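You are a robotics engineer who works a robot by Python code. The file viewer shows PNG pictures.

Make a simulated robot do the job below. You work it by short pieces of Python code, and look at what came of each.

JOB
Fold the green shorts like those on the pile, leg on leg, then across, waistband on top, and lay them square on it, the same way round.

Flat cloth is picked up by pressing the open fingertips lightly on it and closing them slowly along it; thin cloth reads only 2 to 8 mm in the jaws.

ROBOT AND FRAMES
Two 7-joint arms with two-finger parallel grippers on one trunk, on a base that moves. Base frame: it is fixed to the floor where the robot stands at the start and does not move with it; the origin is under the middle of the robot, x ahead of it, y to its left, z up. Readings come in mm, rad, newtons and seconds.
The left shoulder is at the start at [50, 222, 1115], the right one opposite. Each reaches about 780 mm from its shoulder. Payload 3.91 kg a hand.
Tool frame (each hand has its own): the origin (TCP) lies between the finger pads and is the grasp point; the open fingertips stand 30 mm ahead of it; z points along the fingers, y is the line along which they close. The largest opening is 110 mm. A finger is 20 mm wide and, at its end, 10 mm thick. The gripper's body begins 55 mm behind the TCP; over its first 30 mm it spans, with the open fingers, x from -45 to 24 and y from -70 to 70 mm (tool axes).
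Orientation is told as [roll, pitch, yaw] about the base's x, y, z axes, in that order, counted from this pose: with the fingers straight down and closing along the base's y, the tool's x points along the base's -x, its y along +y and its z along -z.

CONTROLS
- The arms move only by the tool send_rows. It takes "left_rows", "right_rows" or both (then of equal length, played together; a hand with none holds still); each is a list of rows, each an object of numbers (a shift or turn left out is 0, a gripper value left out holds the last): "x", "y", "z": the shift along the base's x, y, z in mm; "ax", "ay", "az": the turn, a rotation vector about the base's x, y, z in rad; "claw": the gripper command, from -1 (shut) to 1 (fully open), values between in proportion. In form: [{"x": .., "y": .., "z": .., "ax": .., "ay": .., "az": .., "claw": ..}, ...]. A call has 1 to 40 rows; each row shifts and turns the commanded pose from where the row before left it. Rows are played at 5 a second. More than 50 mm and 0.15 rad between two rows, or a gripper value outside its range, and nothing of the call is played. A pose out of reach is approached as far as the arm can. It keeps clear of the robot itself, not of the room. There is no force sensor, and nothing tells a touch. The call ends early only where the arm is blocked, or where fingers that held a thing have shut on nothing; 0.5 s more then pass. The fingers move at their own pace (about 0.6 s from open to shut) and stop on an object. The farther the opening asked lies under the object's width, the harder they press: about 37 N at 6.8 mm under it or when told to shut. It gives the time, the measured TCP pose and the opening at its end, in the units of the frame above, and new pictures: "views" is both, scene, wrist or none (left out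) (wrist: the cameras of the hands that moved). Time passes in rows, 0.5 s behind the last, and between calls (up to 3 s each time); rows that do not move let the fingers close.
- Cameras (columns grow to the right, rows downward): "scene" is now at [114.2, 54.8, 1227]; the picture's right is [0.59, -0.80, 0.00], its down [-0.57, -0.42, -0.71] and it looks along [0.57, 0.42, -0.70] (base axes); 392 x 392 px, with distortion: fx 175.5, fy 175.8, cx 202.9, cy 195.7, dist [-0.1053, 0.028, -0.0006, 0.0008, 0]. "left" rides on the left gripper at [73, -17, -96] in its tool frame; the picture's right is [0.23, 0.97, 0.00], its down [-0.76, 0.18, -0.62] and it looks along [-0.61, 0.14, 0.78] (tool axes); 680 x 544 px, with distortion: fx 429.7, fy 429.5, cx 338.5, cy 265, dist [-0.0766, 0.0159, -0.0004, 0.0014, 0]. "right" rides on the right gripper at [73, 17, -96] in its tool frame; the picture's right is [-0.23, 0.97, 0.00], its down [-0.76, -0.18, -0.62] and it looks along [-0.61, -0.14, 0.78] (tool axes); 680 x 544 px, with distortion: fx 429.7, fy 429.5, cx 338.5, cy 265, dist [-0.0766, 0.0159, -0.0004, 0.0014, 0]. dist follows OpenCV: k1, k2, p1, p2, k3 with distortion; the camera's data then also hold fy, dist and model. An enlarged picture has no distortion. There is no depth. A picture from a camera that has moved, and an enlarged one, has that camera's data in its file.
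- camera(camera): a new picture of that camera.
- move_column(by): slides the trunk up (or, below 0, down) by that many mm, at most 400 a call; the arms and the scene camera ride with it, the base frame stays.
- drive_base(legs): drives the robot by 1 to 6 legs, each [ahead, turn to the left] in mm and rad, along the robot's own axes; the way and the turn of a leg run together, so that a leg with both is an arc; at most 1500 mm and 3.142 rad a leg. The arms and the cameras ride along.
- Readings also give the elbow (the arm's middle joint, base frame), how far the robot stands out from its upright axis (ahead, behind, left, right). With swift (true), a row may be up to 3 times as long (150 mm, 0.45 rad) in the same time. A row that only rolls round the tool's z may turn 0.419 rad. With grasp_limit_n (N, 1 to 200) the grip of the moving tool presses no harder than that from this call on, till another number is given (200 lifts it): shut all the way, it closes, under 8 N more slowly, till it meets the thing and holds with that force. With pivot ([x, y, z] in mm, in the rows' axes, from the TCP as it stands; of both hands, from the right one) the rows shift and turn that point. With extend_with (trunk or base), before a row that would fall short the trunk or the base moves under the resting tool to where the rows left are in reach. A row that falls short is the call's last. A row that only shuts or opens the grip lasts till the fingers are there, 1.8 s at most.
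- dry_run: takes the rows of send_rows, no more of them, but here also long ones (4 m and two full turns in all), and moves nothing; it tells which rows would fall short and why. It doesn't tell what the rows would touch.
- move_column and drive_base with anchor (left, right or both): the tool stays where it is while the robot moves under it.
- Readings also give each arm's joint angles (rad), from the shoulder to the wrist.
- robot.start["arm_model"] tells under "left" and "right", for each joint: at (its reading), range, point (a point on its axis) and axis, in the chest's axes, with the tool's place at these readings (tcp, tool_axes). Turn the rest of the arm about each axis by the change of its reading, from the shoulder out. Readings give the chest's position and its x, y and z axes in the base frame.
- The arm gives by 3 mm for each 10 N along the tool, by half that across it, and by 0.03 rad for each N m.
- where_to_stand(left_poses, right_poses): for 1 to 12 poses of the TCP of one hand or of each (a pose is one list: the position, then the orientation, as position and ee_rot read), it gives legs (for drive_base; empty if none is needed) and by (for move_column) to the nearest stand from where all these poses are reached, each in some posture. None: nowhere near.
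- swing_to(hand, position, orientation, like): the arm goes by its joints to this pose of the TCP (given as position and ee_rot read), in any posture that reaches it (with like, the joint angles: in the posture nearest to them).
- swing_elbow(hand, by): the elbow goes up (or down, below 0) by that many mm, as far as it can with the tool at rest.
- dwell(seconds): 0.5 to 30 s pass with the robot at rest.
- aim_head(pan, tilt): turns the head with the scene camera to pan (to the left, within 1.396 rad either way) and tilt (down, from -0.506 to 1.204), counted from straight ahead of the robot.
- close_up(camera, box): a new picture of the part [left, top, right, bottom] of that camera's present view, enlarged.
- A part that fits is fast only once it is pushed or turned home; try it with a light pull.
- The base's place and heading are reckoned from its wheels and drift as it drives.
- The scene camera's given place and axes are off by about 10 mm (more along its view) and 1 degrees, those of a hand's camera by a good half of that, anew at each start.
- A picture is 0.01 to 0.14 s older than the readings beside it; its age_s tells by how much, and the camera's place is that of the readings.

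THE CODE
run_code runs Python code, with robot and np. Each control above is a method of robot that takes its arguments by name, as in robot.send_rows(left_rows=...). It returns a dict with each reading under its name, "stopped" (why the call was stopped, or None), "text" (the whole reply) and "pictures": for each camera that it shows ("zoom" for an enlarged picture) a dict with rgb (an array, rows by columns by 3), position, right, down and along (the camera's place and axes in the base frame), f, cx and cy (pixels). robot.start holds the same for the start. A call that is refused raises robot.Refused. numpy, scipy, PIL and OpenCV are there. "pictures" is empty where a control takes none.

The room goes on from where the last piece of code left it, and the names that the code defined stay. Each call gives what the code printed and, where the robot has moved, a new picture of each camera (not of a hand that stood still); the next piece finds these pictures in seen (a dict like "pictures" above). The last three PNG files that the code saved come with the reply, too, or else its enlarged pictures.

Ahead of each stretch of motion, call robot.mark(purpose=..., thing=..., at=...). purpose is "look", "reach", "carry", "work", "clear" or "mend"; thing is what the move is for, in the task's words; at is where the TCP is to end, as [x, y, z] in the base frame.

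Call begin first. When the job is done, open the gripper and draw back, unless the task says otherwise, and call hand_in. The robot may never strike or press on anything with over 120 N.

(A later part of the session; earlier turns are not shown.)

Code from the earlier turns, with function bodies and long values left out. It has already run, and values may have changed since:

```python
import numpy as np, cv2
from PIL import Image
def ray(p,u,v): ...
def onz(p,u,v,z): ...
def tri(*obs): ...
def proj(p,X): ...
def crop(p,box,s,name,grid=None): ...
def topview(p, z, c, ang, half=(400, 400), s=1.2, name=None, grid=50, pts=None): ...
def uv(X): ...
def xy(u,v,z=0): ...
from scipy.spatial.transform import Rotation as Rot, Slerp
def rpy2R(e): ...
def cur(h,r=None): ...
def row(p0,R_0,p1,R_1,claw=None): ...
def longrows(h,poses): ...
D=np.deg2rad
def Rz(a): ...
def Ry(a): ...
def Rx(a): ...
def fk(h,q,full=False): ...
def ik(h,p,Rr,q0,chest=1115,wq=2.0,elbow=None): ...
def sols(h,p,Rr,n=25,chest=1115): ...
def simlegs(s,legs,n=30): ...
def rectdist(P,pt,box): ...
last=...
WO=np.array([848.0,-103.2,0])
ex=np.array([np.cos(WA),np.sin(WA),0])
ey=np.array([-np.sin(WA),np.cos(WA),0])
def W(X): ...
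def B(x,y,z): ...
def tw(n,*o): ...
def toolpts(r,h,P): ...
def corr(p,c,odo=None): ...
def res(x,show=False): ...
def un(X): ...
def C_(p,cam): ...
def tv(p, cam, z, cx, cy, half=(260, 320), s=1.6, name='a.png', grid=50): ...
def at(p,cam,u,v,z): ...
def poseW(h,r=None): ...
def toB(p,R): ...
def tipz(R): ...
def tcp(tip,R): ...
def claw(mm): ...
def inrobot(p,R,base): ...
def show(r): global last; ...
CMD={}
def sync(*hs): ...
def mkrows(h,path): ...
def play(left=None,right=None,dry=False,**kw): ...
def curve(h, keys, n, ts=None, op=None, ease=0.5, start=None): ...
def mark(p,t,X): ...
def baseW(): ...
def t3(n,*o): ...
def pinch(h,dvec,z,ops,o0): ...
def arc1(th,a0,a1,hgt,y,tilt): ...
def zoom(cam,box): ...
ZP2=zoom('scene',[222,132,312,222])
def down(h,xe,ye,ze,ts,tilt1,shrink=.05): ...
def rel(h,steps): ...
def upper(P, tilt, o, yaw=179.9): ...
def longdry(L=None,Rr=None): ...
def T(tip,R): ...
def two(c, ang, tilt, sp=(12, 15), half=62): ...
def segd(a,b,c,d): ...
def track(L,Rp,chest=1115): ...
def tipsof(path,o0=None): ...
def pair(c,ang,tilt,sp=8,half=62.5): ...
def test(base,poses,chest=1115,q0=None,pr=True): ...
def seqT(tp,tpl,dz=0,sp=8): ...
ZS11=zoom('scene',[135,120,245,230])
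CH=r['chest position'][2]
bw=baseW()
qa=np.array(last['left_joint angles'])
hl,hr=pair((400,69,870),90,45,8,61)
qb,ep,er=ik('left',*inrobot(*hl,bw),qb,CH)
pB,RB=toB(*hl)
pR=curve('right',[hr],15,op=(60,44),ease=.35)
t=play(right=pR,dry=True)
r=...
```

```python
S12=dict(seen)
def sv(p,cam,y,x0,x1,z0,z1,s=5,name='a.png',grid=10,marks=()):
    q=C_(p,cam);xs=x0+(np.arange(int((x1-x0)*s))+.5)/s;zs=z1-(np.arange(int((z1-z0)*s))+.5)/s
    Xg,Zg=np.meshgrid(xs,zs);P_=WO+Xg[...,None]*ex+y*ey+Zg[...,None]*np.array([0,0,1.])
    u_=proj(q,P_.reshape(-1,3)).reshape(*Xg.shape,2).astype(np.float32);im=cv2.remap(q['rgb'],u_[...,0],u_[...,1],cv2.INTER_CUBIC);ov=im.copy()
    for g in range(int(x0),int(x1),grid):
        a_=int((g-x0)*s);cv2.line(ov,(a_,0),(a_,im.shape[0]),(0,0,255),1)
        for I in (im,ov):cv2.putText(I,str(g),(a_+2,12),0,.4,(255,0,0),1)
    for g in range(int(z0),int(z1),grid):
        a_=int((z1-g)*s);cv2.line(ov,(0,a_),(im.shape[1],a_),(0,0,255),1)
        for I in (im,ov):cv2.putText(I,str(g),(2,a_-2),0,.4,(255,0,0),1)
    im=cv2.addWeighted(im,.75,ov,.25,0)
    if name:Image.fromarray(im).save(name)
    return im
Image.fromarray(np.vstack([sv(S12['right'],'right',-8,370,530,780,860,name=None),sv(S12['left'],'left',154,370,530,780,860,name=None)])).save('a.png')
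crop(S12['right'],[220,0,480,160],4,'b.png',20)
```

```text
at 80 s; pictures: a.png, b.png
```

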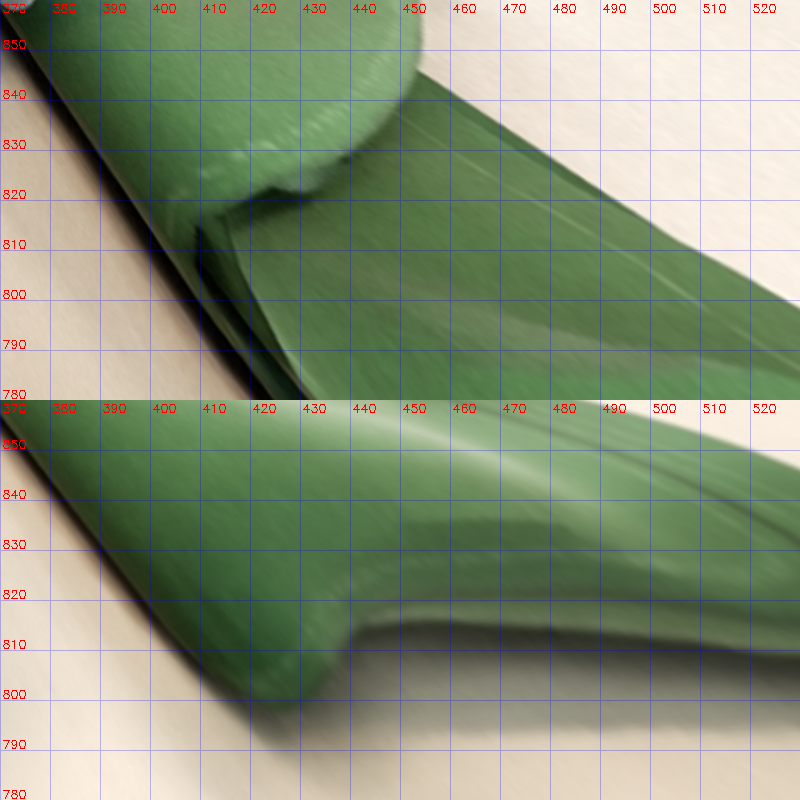

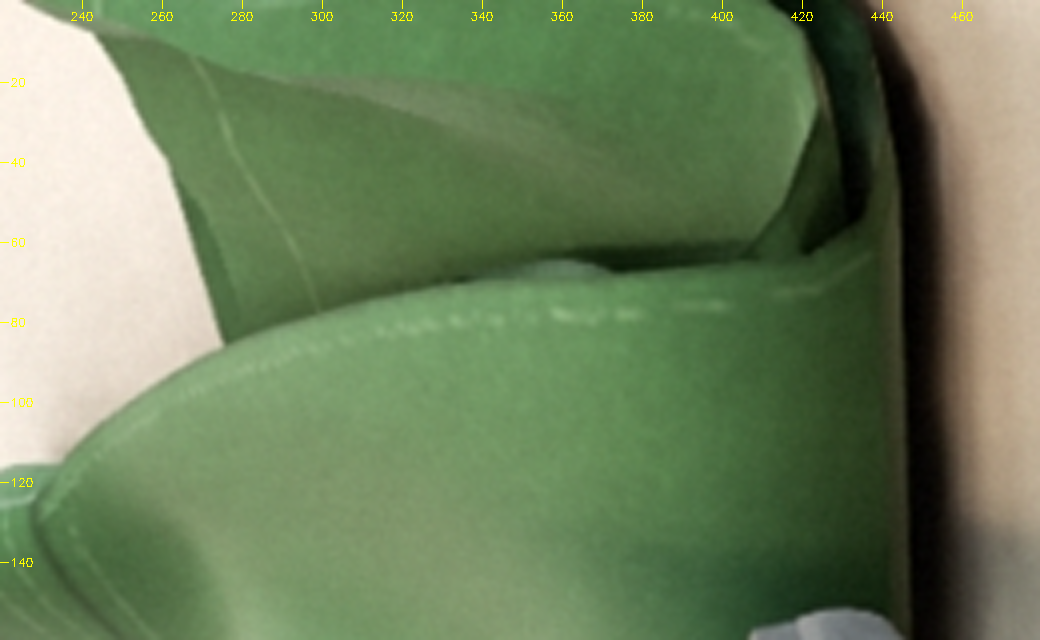

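```python
def lowp(h,P,tilt,o,sp=8,ang=90):
    # pose with the pad edge of the lower (near) finger at P
    Q=Rz(ang);R=Q*Rx(-tilt)*Ry(sp)*Rz(179.95) if h=='left' else Q*Rx(-tilt)*Ry(-sp)
    c=(Q*Rx(-tilt)).apply([0,-1.,0])
    return tcp(np.array(P,float)+c*o/2,R),R,o
print((Rz(90)*Rx(-45)).apply([0,-1.,0]))
G={'left':(407,130),'right':(401,9)};P_={}
for h,(x_,y_) in G.items():
    P_[h]=[lowp(h,(x_+dx,y_,z),tl,o) for dx,z,tl,o in [(-21 if h=='left' else -16,845,45,42),(-17,833,44.5,38),(-14,821,44,38),(-12,812,43,38),(-9,807,43,38),(-4,805.5,43,38),(1,805.3,43,38),(6,805.3,43,38),(9,805.3,43,38)]]
t=play(P_['left'],P_['right'],dry=True)
if 'every row' in t:
    mark('reach','folded green shorts: the cross fold',P_['right'][-1][0])
    r=play(P_['left'],P_['right'])
```

```text
[ 0.71 -0.    0.71]
left_rows 9 max step 13.7 0.017
right_rows 9 max step 13.5 0.017
every row is in reach
left [406.2 134.8 842.7] [ 42.8  -5.7 -95.3] open 37.5 [1.119, 0.791, -1.955, 2.079, 0.066, -1.096, 0.248]
right [399.9   4.5 842.9] [-42.9  -5.8  95.3] open 38.1 [1.379, 0.147, -2.222, 1.868, 0.337, -1.257, 0.644]
t 82.1 base [-2.4 -2.6] -0.29 chest z 1210.4 stopped None
>> left joints allow a turn about the tool's z of: [3.84, -4.363]
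>> right joints allow a turn about the tool's z of: [3.665, -4.014]
left meas-cmd [-3.4  0.6  2.7]
right meas-cmd [-3.7 -0.4  2.9]
at 82 s; pictures: scene, right, left
```

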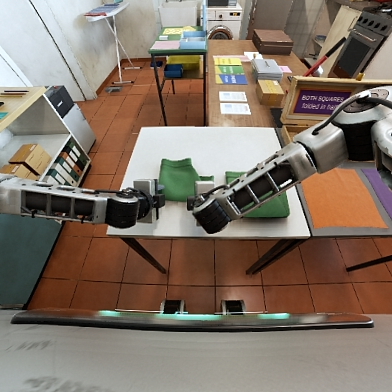

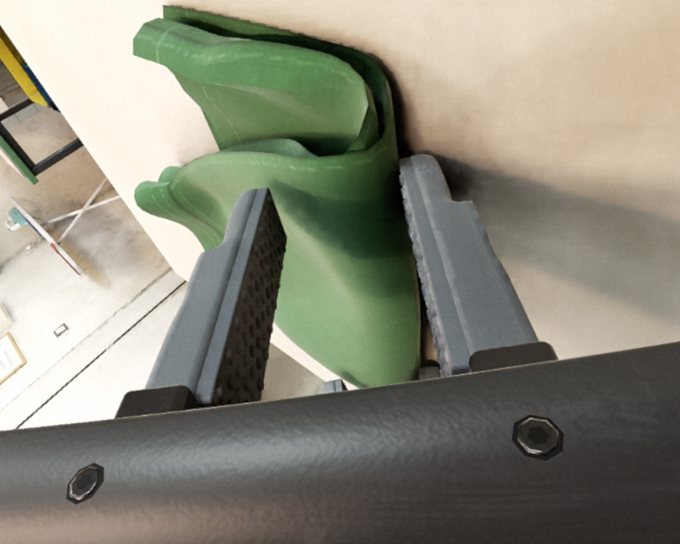

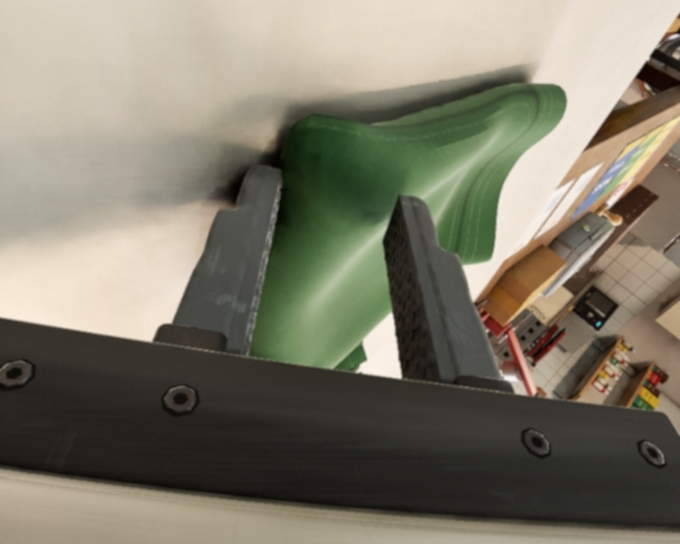

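```python
S13=dict(seen)
Image.fromarray(np.vstack([sv(S13['right'],'right',-5,370,500,785,855,s=7,name=None),sv(S13['left'],'left',150,370,500,785,855,s=7,name=None)])).save('a.png')
a=zoom('right',[220,60,480,268]);Image.fromarray(a['rgb']).save('b.png')
for n,(p1,p2) in dict(hemcorner=((163,6),None)).items(): pass
t3('seam at fold',(S12['right'],'right',434,55),(S13['right'],'right',383,137))
t3('inner',(S12['right'],'right',423,27),(S13['right'],'right',367,110))
```

```text
seam at fold [405.  -11.4 813.9] [0.7, 0.7]
inner [403.3 -22.7 820.2] [0.2, 0.2]
at 82 s; pictures: a.png, b.png
```

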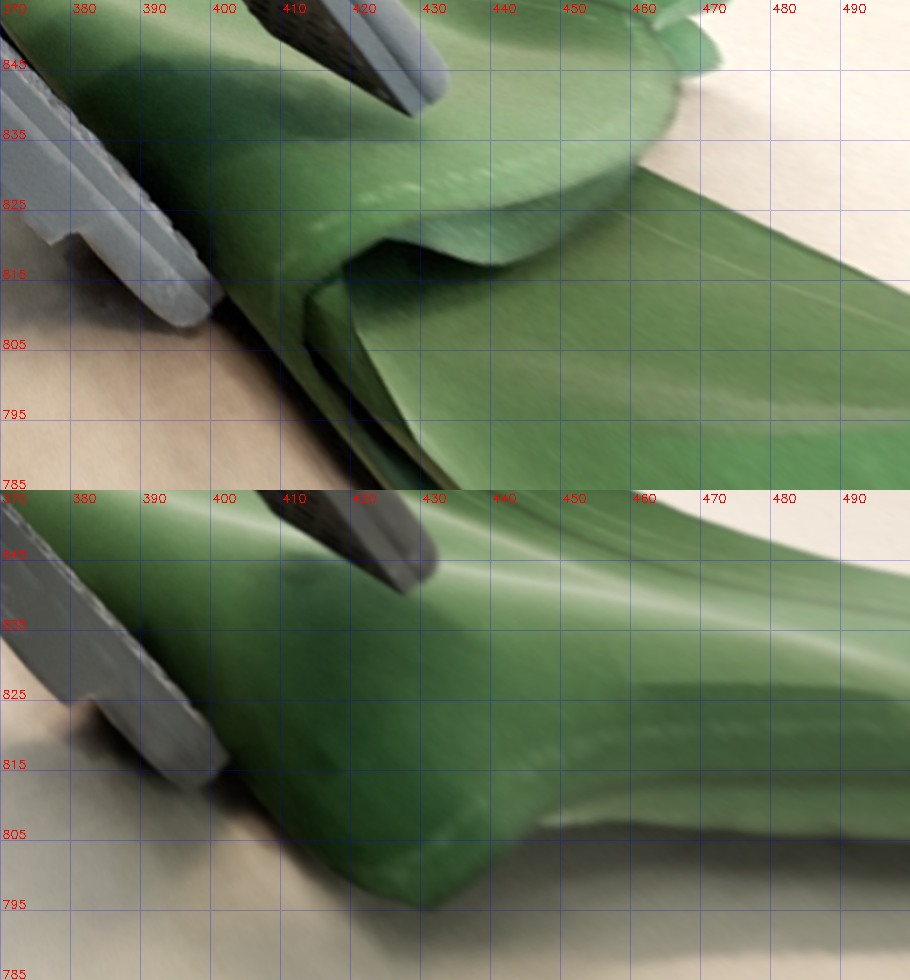

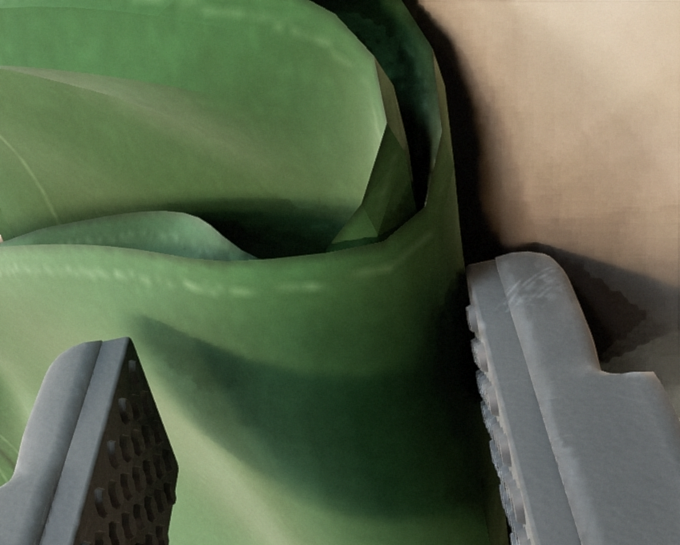

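```python
G={'left':(412.5,130),'right':(406,9)};P_={}
for h,(x_,y_) in G.items():
    P_[h]=[lowp(h,(x_,y_,798.6+14.2*np.sin(D(tl))),tl,o) for tl,o in [(41,38),(36,38),(30,38),(24,38),(19,38),(16,38),(14,38)]]
    U=np.array([x_+38*np.cos(D(14)),y_,798.6+(14.2+38)*np.sin(D(14))]);print(U)
    for o,tl in [(34,14.5),(30,16),(26,17.5),(22,19)]:
        P_[h].append(lowp(h,U-o*np.array([np.cos(D(tl)),0,np.sin(D(tl))]),tl,o))
    G[h]=U
t=play(P_['left'],P_['right'],dry=True)
if 'every row' in t:
    mark('reach','folded green shorts: grip the cross fold',P_['right'][-1][0])
    r=play(P_['left'],P_['right'])
```

```text
[449.37 130.   811.23]
[442.87   9.   811.23]
left_rows 11 max step 4.0 0.105
right_rows 11 max step 4.0 0.105
every row is in reach
left [428.8 133.3 837.1] [ 19.   -7.3 -92.2] open 20.8 [1.33, 0.71, -1.955, 1.874, 0.859, -0.927, -0.12]
right [422.8   4.6 836.3] [-19.1  -7.4  92.6] open 21.3 [1.475, 0.185, -2.135, 1.674, 0.974, -0.906, 0.216]
t 84.9 base [-2.4 -2.6] -0.29 chest z 1209.9 stopped None
>> left joints allow a turn about the tool's z of: [3.316, -4.363]
>> right joints allow a turn about the tool's z of: [3.84, -3.491]
left meas-cmd [-0.5 -0.8  1.4]
right meas-cmd [-0.  -0.2  0.6]
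at 85 s; pictures: scene, right, left
```

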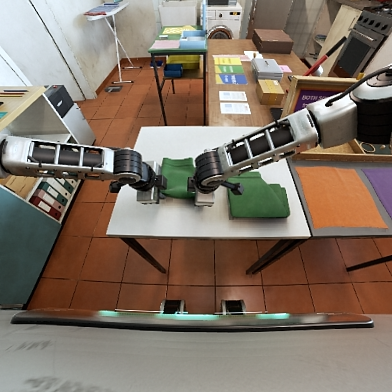

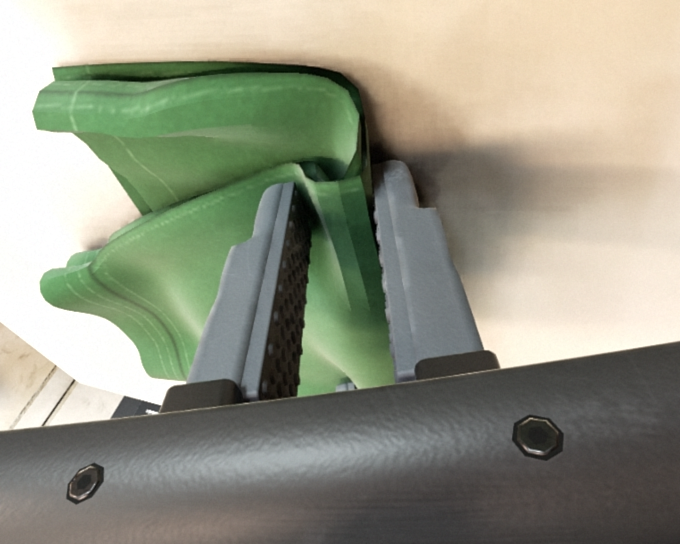

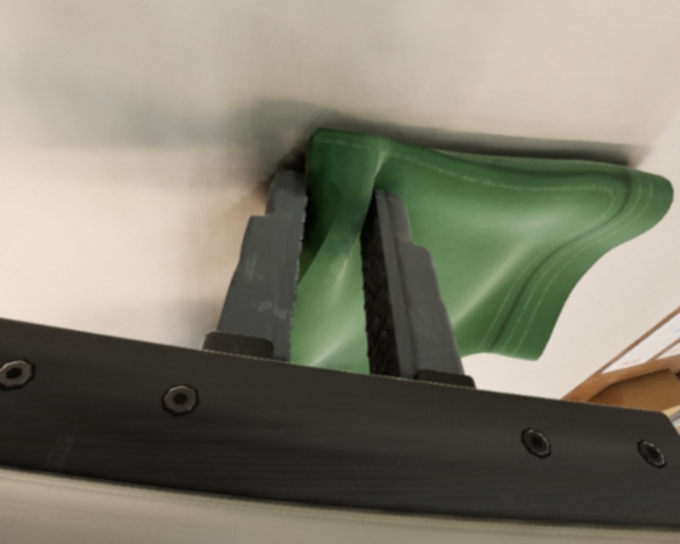

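```python
for h in G:
    U=G[h];P_[h]=[lowp(h,U-o*np.array([np.cos(D(tl)),0,np.sin(D(tl))]),tl,o)[:2]+(0,) for o,tl in [(21,19.5),(19,20),(17,20.5),(15,21),(14,21),(14,21),(14,21)]]
r=play(P_['left'],P_['right'],grasp_limit_n=22)
a=zoom('right',[230,80,450,256]);b=zoom('left',[230,90,450,266]);Image.fromarray(np.hstack([a['rgb'],b['rgb']])).save('a.png')
```

```text
left [431.3 133.8 839.3] [ 21.2  -7.5 -92.6] open 8.1 [1.321, 0.721, -1.951, 1.888, 0.799, -0.922, -0.094]
right [424.2   4.6 838.7] [-21.2  -7.5  92.6] open 10.5 [1.473, 0.187, -2.135, 1.691, 0.916, -0.922, 0.26]
t 86.5 base [-2.4 -2.6] -0.29 chest z 1209.9 stopped None
>> left joints allow a turn about the tool's z of: [3.316, -4.363]
>> right joints allow a turn about the tool's z of: [3.84, -3.665]
left meas-cmd [-0.9 -0.3  2.8]
right meas-cmd [-1.4 -0.2  2.2]
at 86 s; pictures: scene, right, left, a.png
```

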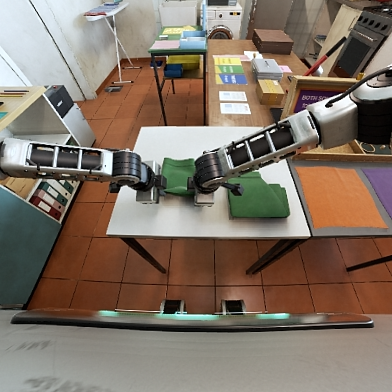

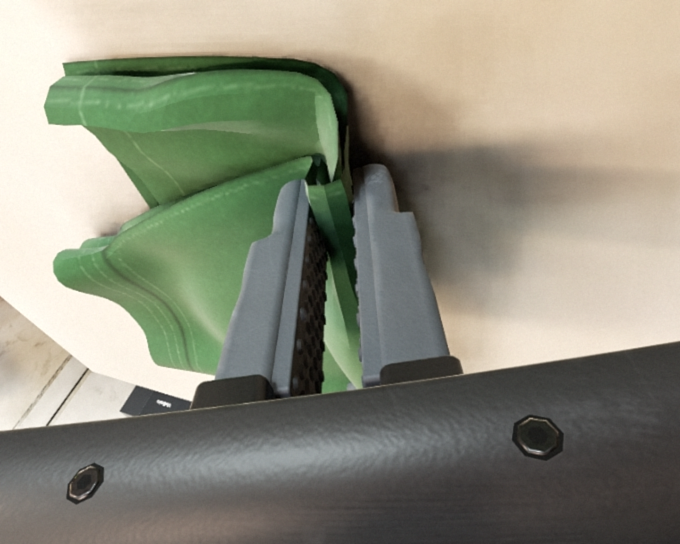

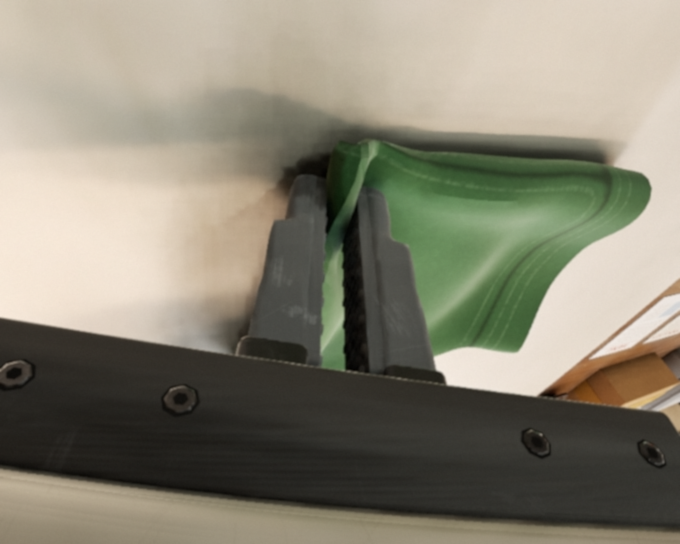

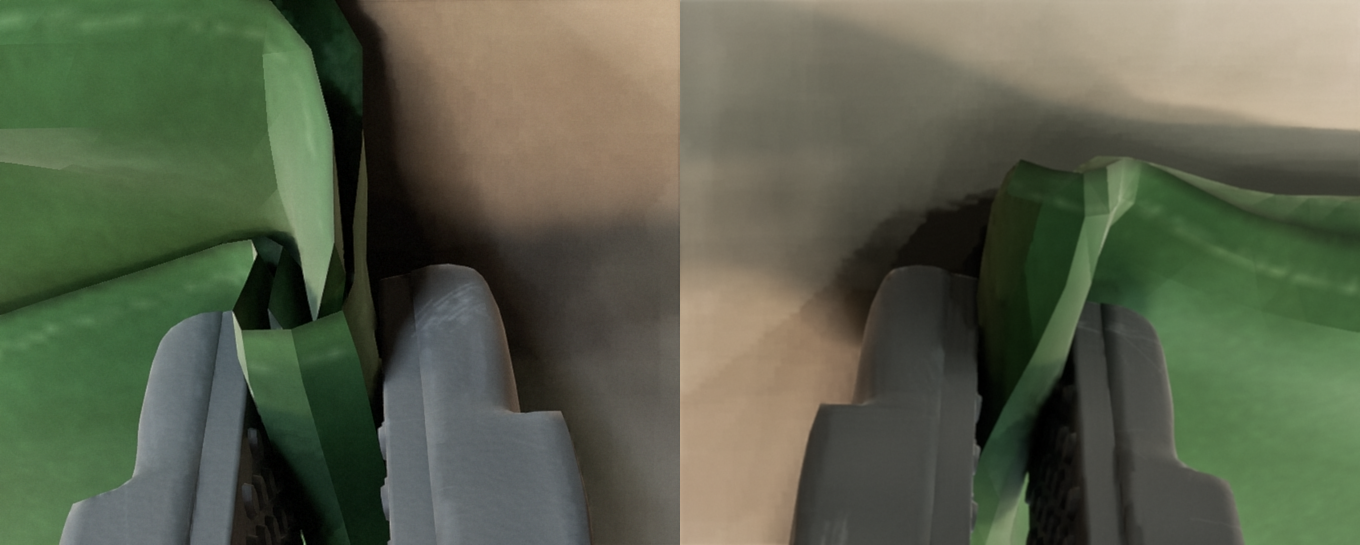

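```python
TIP={h:CMD[h][0]+30*tipz(CMD[h][1]) for h in CMD};print(TIP)
RR={h:CMD[h][1] for h in CMD}
def both(keys,n,ts=None,ease=.6,op=None):
    o={}
    for h in ('left','right'):
        o[h]=curve(h,[k[h] for k in keys],n,ts=ts,ease=ease)
    return o['left'],o['right']
def hold(c,tilt,ang=90.,dx=0):
    # c: midpoint of the two fingertip pairs; dx: how much farther the left one is than the right
    Q=Rz(ang-90);c=np.array(c,float);o={}
    for h,s_ in (('left',1),('right',-1)):
        o[h]=T(c+Q.apply([s_*dx/2,s_*60.5,0]),lowp(h,(0,0,0),tilt,0,8,ang)[1])
    return o
pL,pR=both([hold((455,69.5,860),21,dx=6),hold((500,69.5,945),20,dx=4),hold((530,60,995),18,dx=2)],13,ts=[0,.3,.72,1])
t=play(pL,pR,dry=True)
if 'every row' in t:
    mark('carry','folded green shorts',pR[-1][0])
    r=play(pL,pR)
    Z14=zoom('scene',[130,90,250,210]);crop(Z14,[0,0,392,392],2.4,'a.png',20)
```

```text
{'left': array([442.84, 130.  , 808.72]), 'right': array([436.34,   9.  , 808.72])}
left_rows 13 max step 23.9 0.011
right_rows 13 max step 24.1 0.011
every row is in reach
left [ 521.7  124.5 1024.2] [ 18.1  -7.5 -92.4] open 8.1 [1.682, 0.649, -1.744, 1.679, 1.442, -1.178, -0.52]
right [ 519.8   -4.9 1024.2] [-18.5  -7.6  92.3] open 10.3 [1.791, 0.26, -1.895, 1.501, 1.539, -1.082, -0.316]
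t 89.4 base [-2.4 -2.6] -0.29 chest z 1210.3 stopped None
>> left joints allow a turn about the tool's z of: [2.443, -3.491]
>> right joints allow a turn about the tool's z of: [3.316, -2.618]
left meas-cmd [-0.1 -0.1  0.9]
right meas-cmd [-0.  -0.2  0.9]
at 90 s; pictures: scene, right, left, a.png
```

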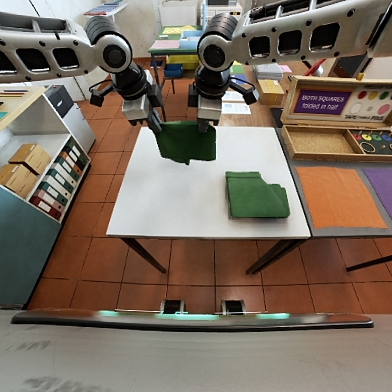

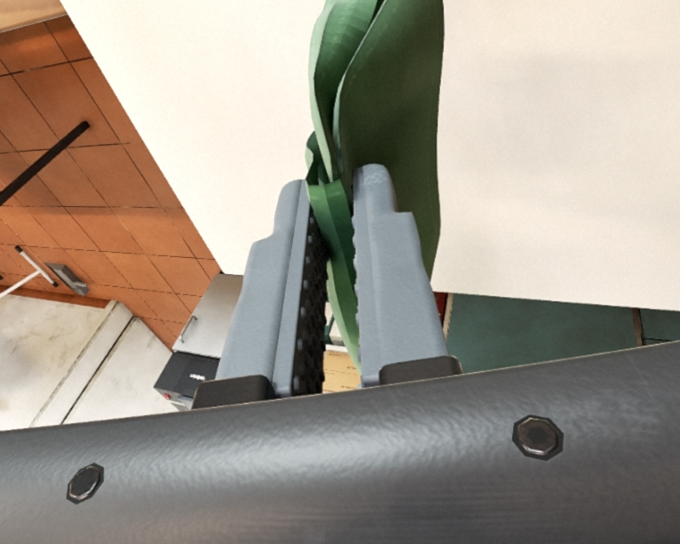

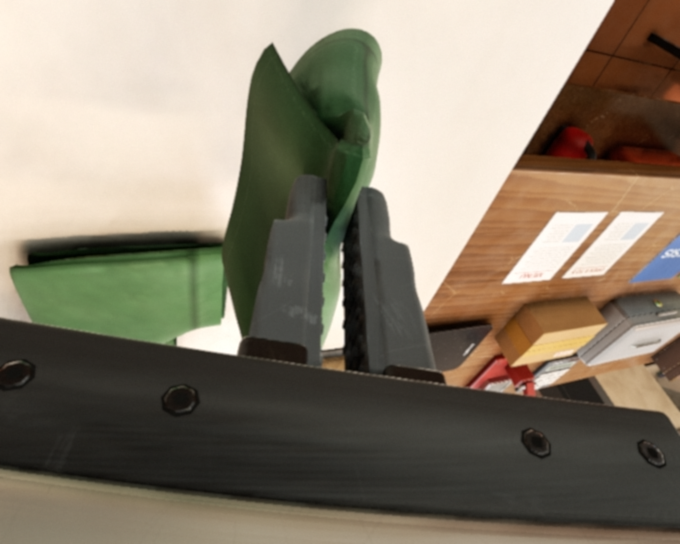

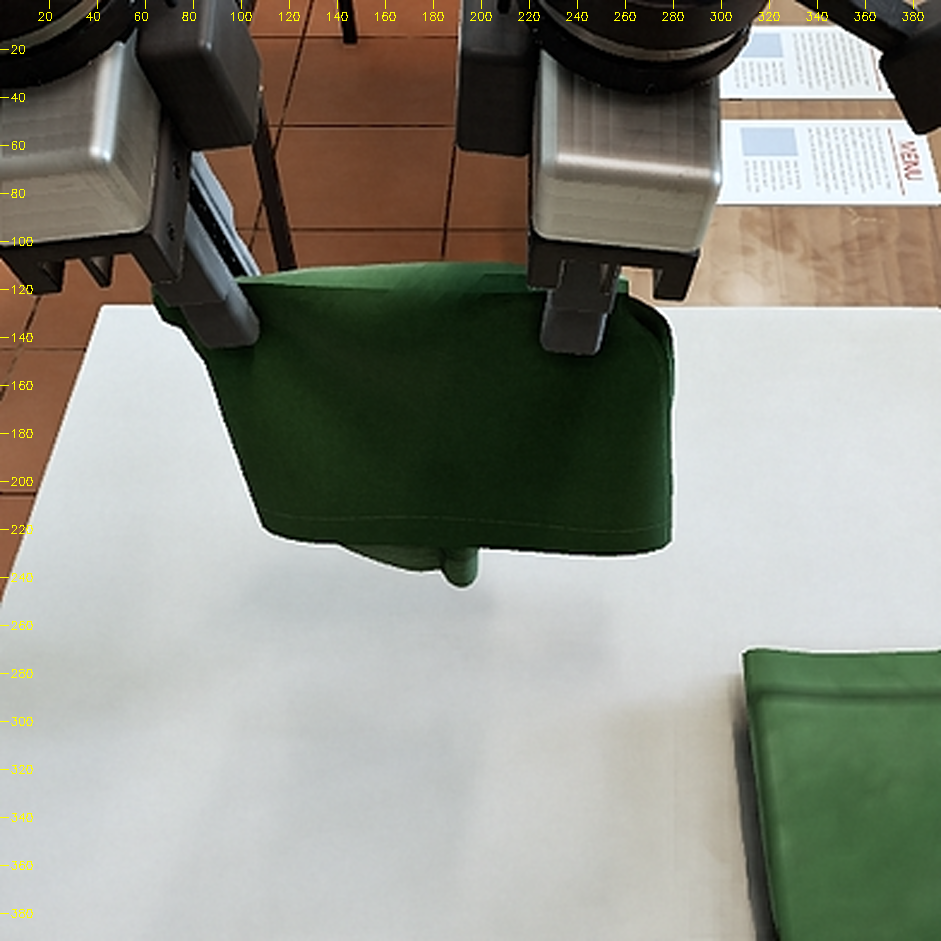

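```python
S14=dict(seen)
t3('inner hem corner',(S14['left'],'left',272,43),(Z14,'scene',109,219))
t3('pile waist L',(S14['left'],'left',222,247),(ZP2,'scene',27,91))
t3('pile fold L',(S14['left'],'left',11,268),(ZP2,'scene',56,288))
def onplane(p,cam,u,v,axis,val):
    o,d=ray(C_(p,cam),u,v);o=W(o);d=np.array([d@ex,d@ey,d[2]]);return (o+d*(val-o[axis])/d[axis]).round(1)
print('waist bottom (left cam)',[onplane(S14['left'],'left',355,30,1,y) for y in (125,135,145)])
print('waist bottom (scene)',[onplane(Z14,'scene',192,244,0,x_) for x_ in (520,535,550)],[onplane(Z14,'scene',175,238,0,x_) for x_ in (535,550)])
print('outer hem',[onplane(Z14,'scene',278,226,0,x_) for x_ in (515,530)])
ZP3=zoom('scene',[215,155,300,240]);tv(ZP3,'scene',824,440,-180,(120,130),3,'a.png',grid=20)
```

```text
inner hem corner [525.1 131.8 895.3] [1.4, 1.4]
pile waist L [517.7 -78.2 823.8] [2.2, 2.2]
pile fold L [348.  -84.9 826.8] [1.1, 1.1]
waist bottom (left cam) [array([586.1, 125. , 837.6]), array([573.5, 135. , 868.4]), array([560.9, 145. , 899.2])]
waist bottom (scene) [array([520. ,  48.5, 865.9]), array([535. ,  50.5, 850.2]), array([550. ,  52.6, 834.6])] [array([535. ,  68.2, 859.4]), array([550. ,  70.9, 844.1])]
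outer hem [array([515. , -40.4, 896.8]), array([530. , -41.7, 882. ])]
at 93 s; pictures: a.png
```

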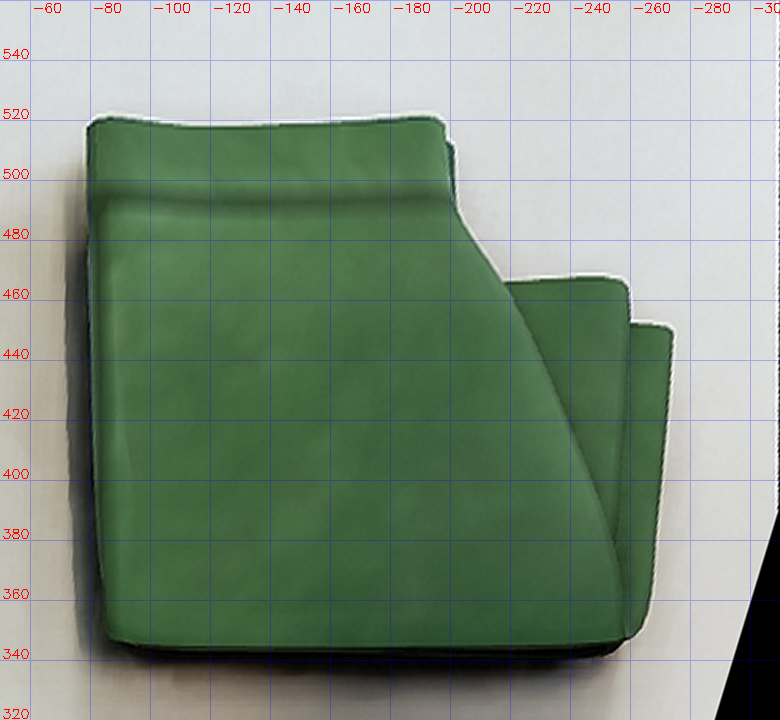

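```python
YP=-167
pL,pR=both([hold((532,-50,1000),18,dx=2),hold((526,YP+8,994),19,dx=2),hold((513,YP,970),21,dx=2),hold((491,YP,927),25,dx=2),hold((462,YP,909),28,dx=2)],24,ts=[0,.27,.55,.68,.86,1],ease=.45)
print([(p+30*tipz(R)).round().tolist() for p,R,_ in pR])
rest=[hold((426,YP,880),32,dx=2),hold((383,YP,841),38,dx=2),hold((345,YP,865),36,dx=2)]
t=play(pL+[k['left']+(None,) for k in rest],pR+[k['right']+(None,) for k in rest],dry=True)
if 'every row' in t:
    mark('carry','folded green shorts: onto the pile',rest[1]['right'][0])
    r=play(pL,pR)
    Z15=zoom('scene',[200,125,320,245]);crop(Z15,[0,0,392,392],2.4,'a.png',20)
```

```text
[[530.0, -11.0, 996.0], [530.0, -23.0, 997.0], [530.0, -37.0, 998.0], [531.0, -52.0, 999.0], [531.0, -68.0, 999.0], [531.0, -86.0, 1000.0], [531.0, -104.0, 1000.0], [531.0, -123.0, 1000.0], [531.0, -146.0, 1000.0], [530.0, -170.0, 999.0], [528.0, -192.0, 998.0], [527.0, -210.0, 996.0], [525.0, -220.0, 994.0], [521.0, -224.0, 987.0], [515.0, -227.0, 976.0], [510.0, -228.0, 966.0], [505.0, -228.0, 954.0], [499.0, -228.0, 942.0], [494.0, -228.0, 932.0], [488.0, -228.0, 925.0], [481.0, -228.0, 919.0], [474.0, -228.0, 915.0], [467.0, -228.0, 911.0], [461.0, -228.0, 909.0]]
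left_rows 27 max step 61.1 0.105
right_rows 27 max step 61.1 0.105
every row is in reach
left [ 448.5 -102.9  936.1] [ 28.   -7.  -93.5] open 8.1 [1.564, -0.023, -1.92, 1.562, 1.028, -1.138, 0.197]
right [ 446.9 -231.9  935.4] [-28.2  -7.   93.6] open 10.3 [1.684, 1.058, -2.103, 2.08, 0.935, -0.838, -0.305]
t 98.2 base [-2.4 -2.6] -0.29 chest z 1210.0 stopped None
>> left joints allow a turn about the tool's z of: [3.316, -3.665]
>> right joints allow a turn about the tool's z of: [3.491, -2.967]
left meas-cmd [-0.6 -0.5  0.9]
right meas-cmd [-0.2 -0.2  0.2]
at 98 s; pictures: scene, right, left, a.png
```

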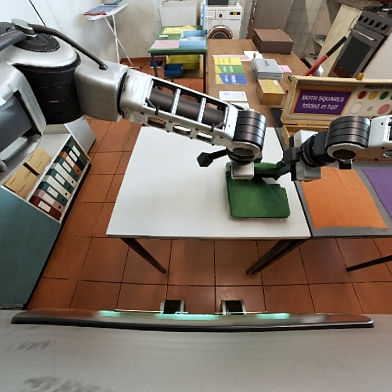

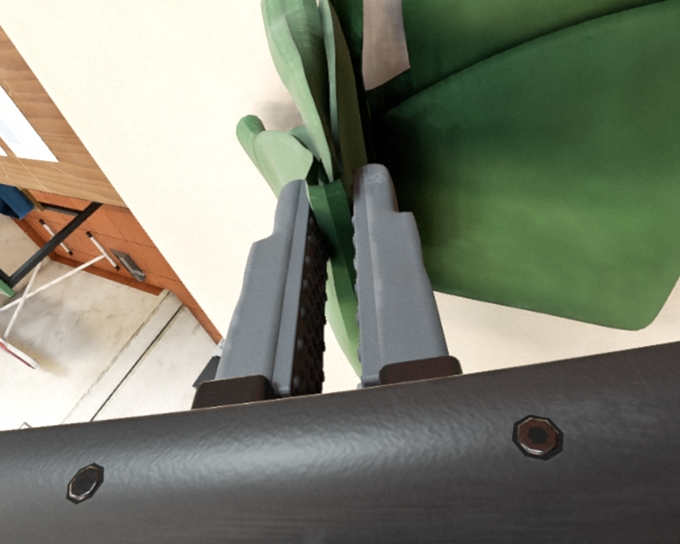

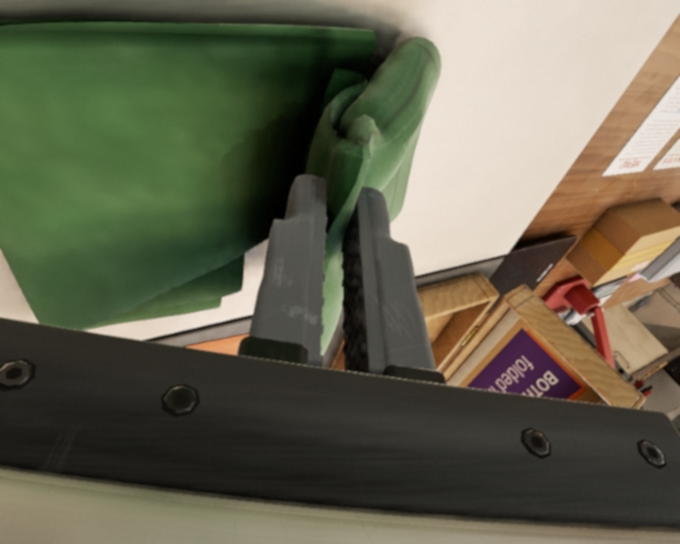

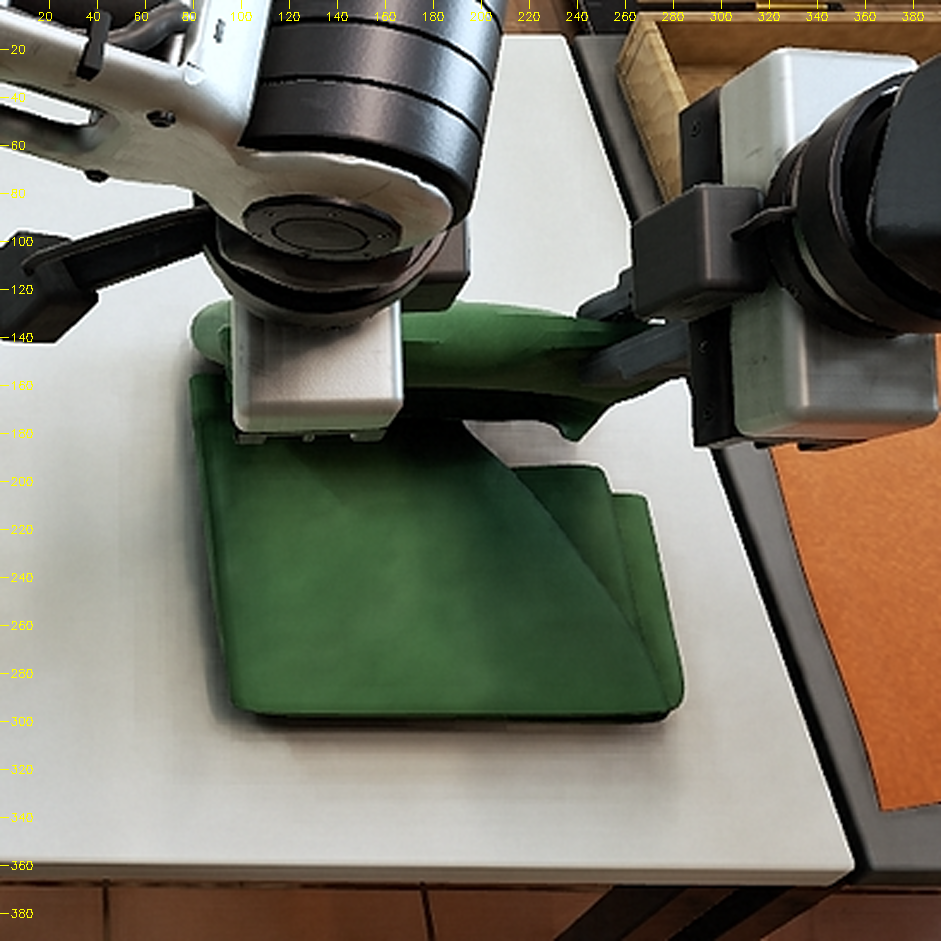

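```python
pL,pR=both([hold((426,YP,882),32,dx=2),hold((398,YP,856),36,dx=2),hold((385,YP,843),38,dx=2)],11,ease=.6)
r=play(pL,pR)
Z16=zoom('scene',[200,135,320,255]);tv(Z16,'scene',835,450,-180,(130,140),3,'a.png',grid=20)
```

```text
left [ 367.6 -102.2  866.8] [ 38.3  -6.5 -94.8] open 8.1 [1.417, -0.136, -2.126, 1.738, 0.614, -1.306, 0.637]
right [ 365.6 -231.9  867.2] [-38.1  -6.2  94.8] open 10.5 [1.297, 1.173, -2.124, 2.274, 0.113, -0.892, 0.148]
t 101.1 base [-2.4 -2.6] -0.29 chest z 1210.2 stopped None
>> left joints allow a turn about the tool's z of: [3.84, -3.491]
>> right joints allow a turn about the tool's z of: [3.142, -3.316]
left meas-cmd [-0.1  0.1  0.4]
right meas-cmd [-0.1 -0.2  0.8]
at 101 s; pictures: scene, right, left, a.png
```

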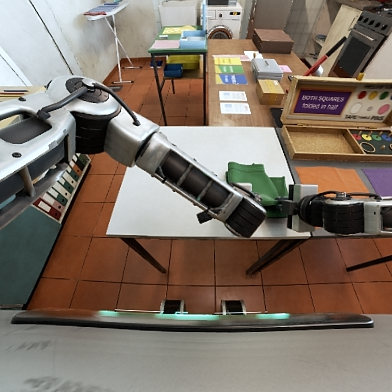

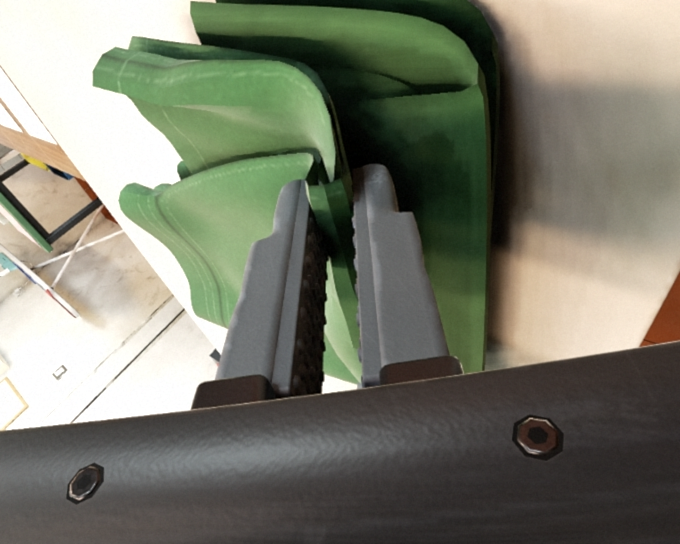

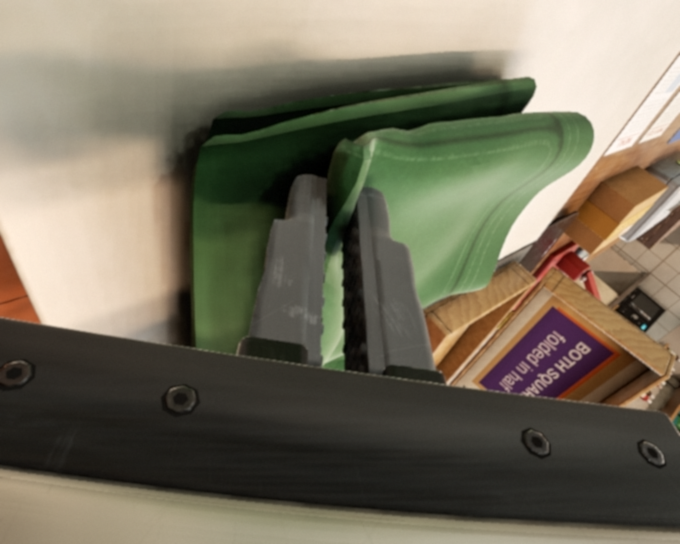

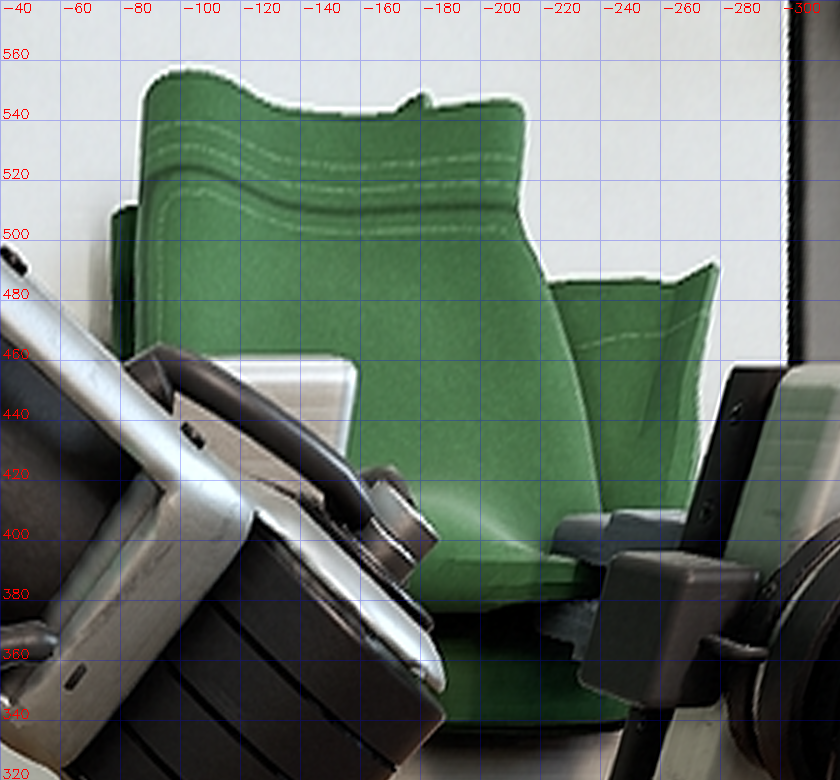

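```python
S16=dict(seen)
a=zoom('right',[70,20,230,240]);b=zoom('left',[440,60,620,320]);c=zoom('scene',[218,150,298,230])
crop(a,[120,0,560,544],1.6,'a.png',20);crop(b,[120,0,560,544],1.6,'b.png',20);crop(c,[0,0,392,392],2.4,'c.png',20)
```

```text
at 105 s; pictures: a.png, b.png, c.png
```

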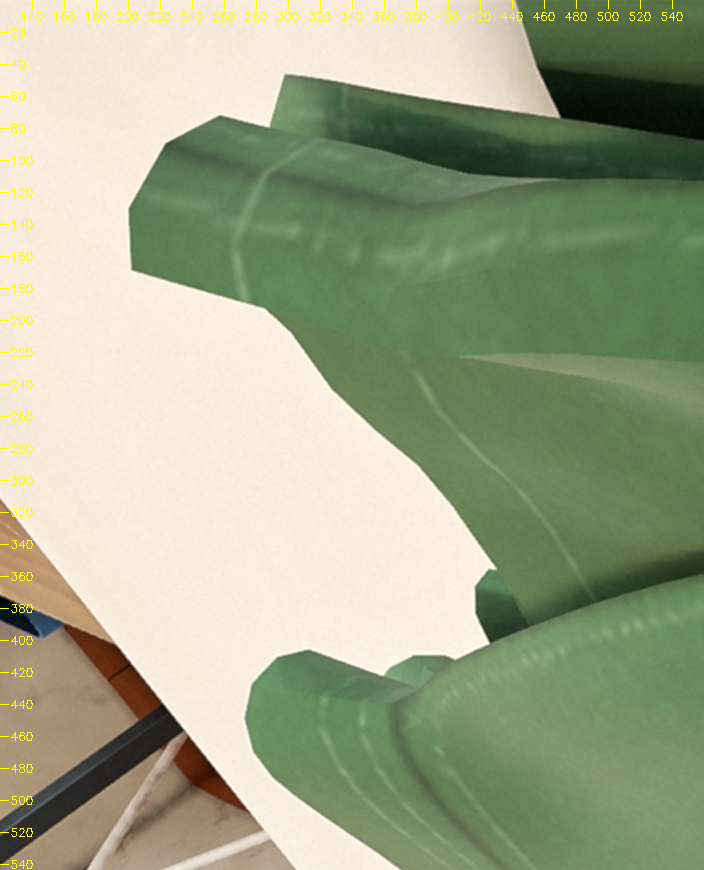

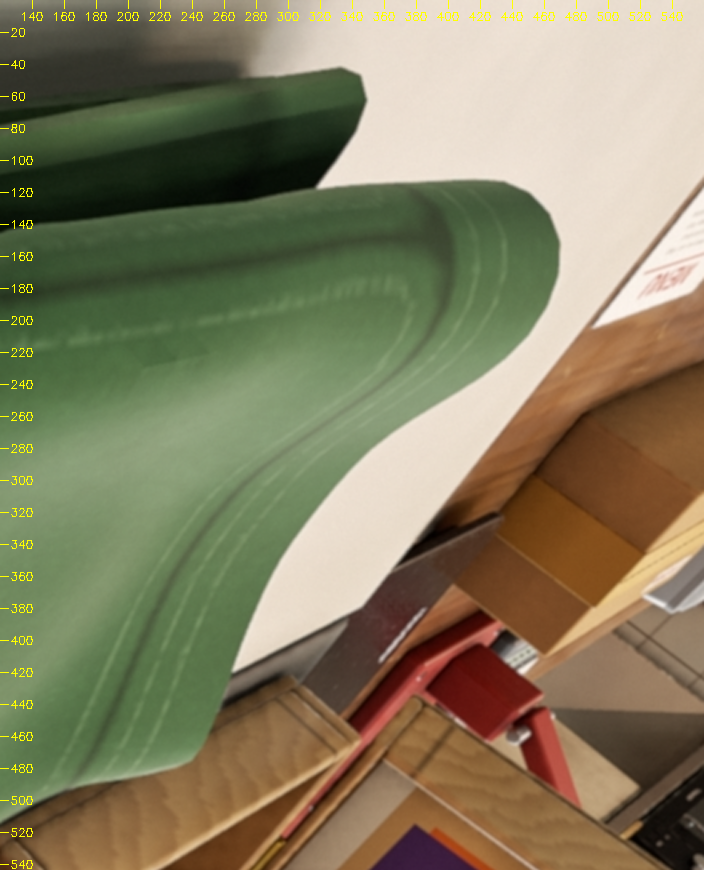

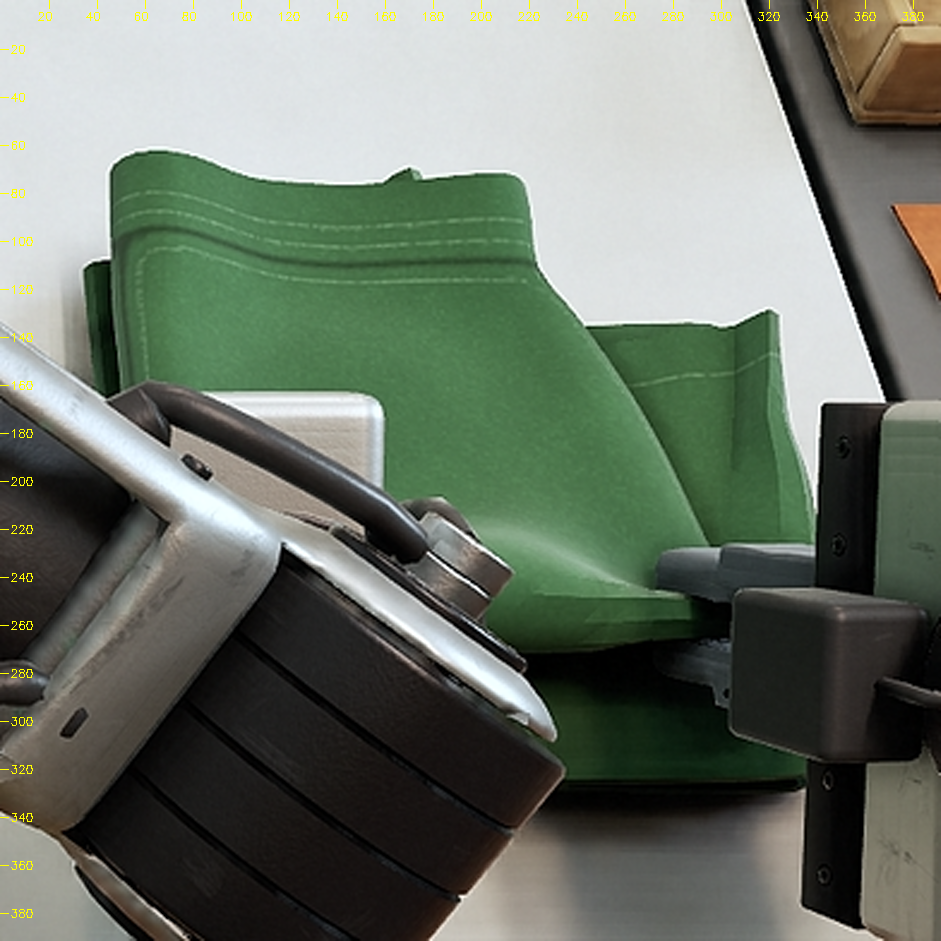

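```python
t3('waist right top',(a,'right',273,447),(b,'left',240,475),(c,'scene',214,73))
t3('waist seam right',(a,'right',368,437),(c,'scene',222,109))
t3('waist left top',(b,'left',469,160),(c,'scene',58,64))
t3('waist seam left',(b,'left',392,148),(c,'scene',48,102))
t3('hem ear',(a,'right',200,132),(c,'scene',320,128))
t3('pile waist L',(b,'left',346,55),(c,'scene',35,110))
print('low hem corner',[at(a,'right',298,46,z) for z in (822,827,832)])
print('pile hem',[at(S16['right'],'right',191,2,z) for z in (818,823)])
```

```text
waist right top [ 521.4 -201.5  860.9] [0.3, 0.3, 0.5]
waist seam right [ 495.7 -204.6  851.7] [0.1, 0.1]
waist left top [534.8 -93.7 855.5] [0.2, 0.2]
waist seam left [502.  -86.8 850.5] [2.0, 2.0]
hem ear [ 477.9 -267.5  853.3] [0.4, 0.4]
pile waist L [519.8 -81.7 821.6] [1.9, 1.9]
low hem corner [array([ 500.1, -266.9,  822. ]), array([ 490.1, -269. ,  827. ]), array([ 480.1, -271.1,  832. ])]
pile hem [array([ 455.4, -276.8,  818. ]), array([ 448.1, -278.3,  823. ])]
at 105 s; pictures: none, as the robot has not moved
```

```python
pL,pR=both([hold((380,YP+3,841),38,dx=-2)],3,ease=.6)
r=play(pL,pR)
P_={}
for h,s_ in (('left',1),('right',-1)):
    P_[h]=[lowp(h,(x_-s_,YP+3+s_*60.5,z),tl,o) for x_,z,tl,o in [(374,838,38,17),(370,837.5,38,24),(362,837.5,38,33),(352,837.5,38,42),(341,838.5,37,46),(332,844,35,46),(327,858,32,46),(328,880,28,46),(334,902,24,46),(338,915,22,46)]]
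t=play(P_['left'],P_['right'],dry=True)
if 'every row' in t:
    mark('clear','folded green shorts',P_['right'][-1][0])
    r=play(P_['left'],P_['right'],grasp_limit_n=200)
```

```text
left [361.  -99.6 865.2] [ 38.3  -6.5 -94.9] open 8.1 [1.41, -0.134, -2.131, 1.761, 0.6, -1.323, 0.653]
right [ 362.8 -229.1  865.4] [-38.1  -6.2  94.7] open 10.5 [1.285, 1.164, -2.122, 2.279, 0.101, -0.904, 0.159]
t 106.1 base [-2.4 -2.6] -0.29 chest z 1210.2 stopped None
>> left joints allow a turn about the tool's z of: [4.014, -3.491]
>> right joints allow a turn about the tool's z of: [3.142, -3.491]
left meas-cmd [ 0.3 -0.3  0.8]
right meas-cmd [ 0.1 -0.5  1. ]
left_rows 10 max step 23.1 0.07
right_rows 10 max step 23.1 0.07
every row is in reach
left [346.9 -99.4 951.7] [ 22.   -7.5 -93. ] open 45.6 [1.56, -0.01, -1.843, 1.868, 1.061, -1.319, 0.401]
right [ 348.9 -228.9  952.3] [-22.2  -7.5  92.9] open 45.9 [1.689, 1.258, -2.073, 2.41, 0.951, -1.026, -0.274]
t 108.9 base [-2.4 -2.6] -0.29 chest z 1209.8 stopped None
>> left joints allow a turn about the tool's z of: [3.665, -3.491]
>> right joints allow a turn about the tool's z of: [3.316, -2.793]
left meas-cmd [-0.3 -0.   0.5]
right meas-cmd [-0.3 -0.2  1.1]
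at 109 s; pictures: scene, right, left
```

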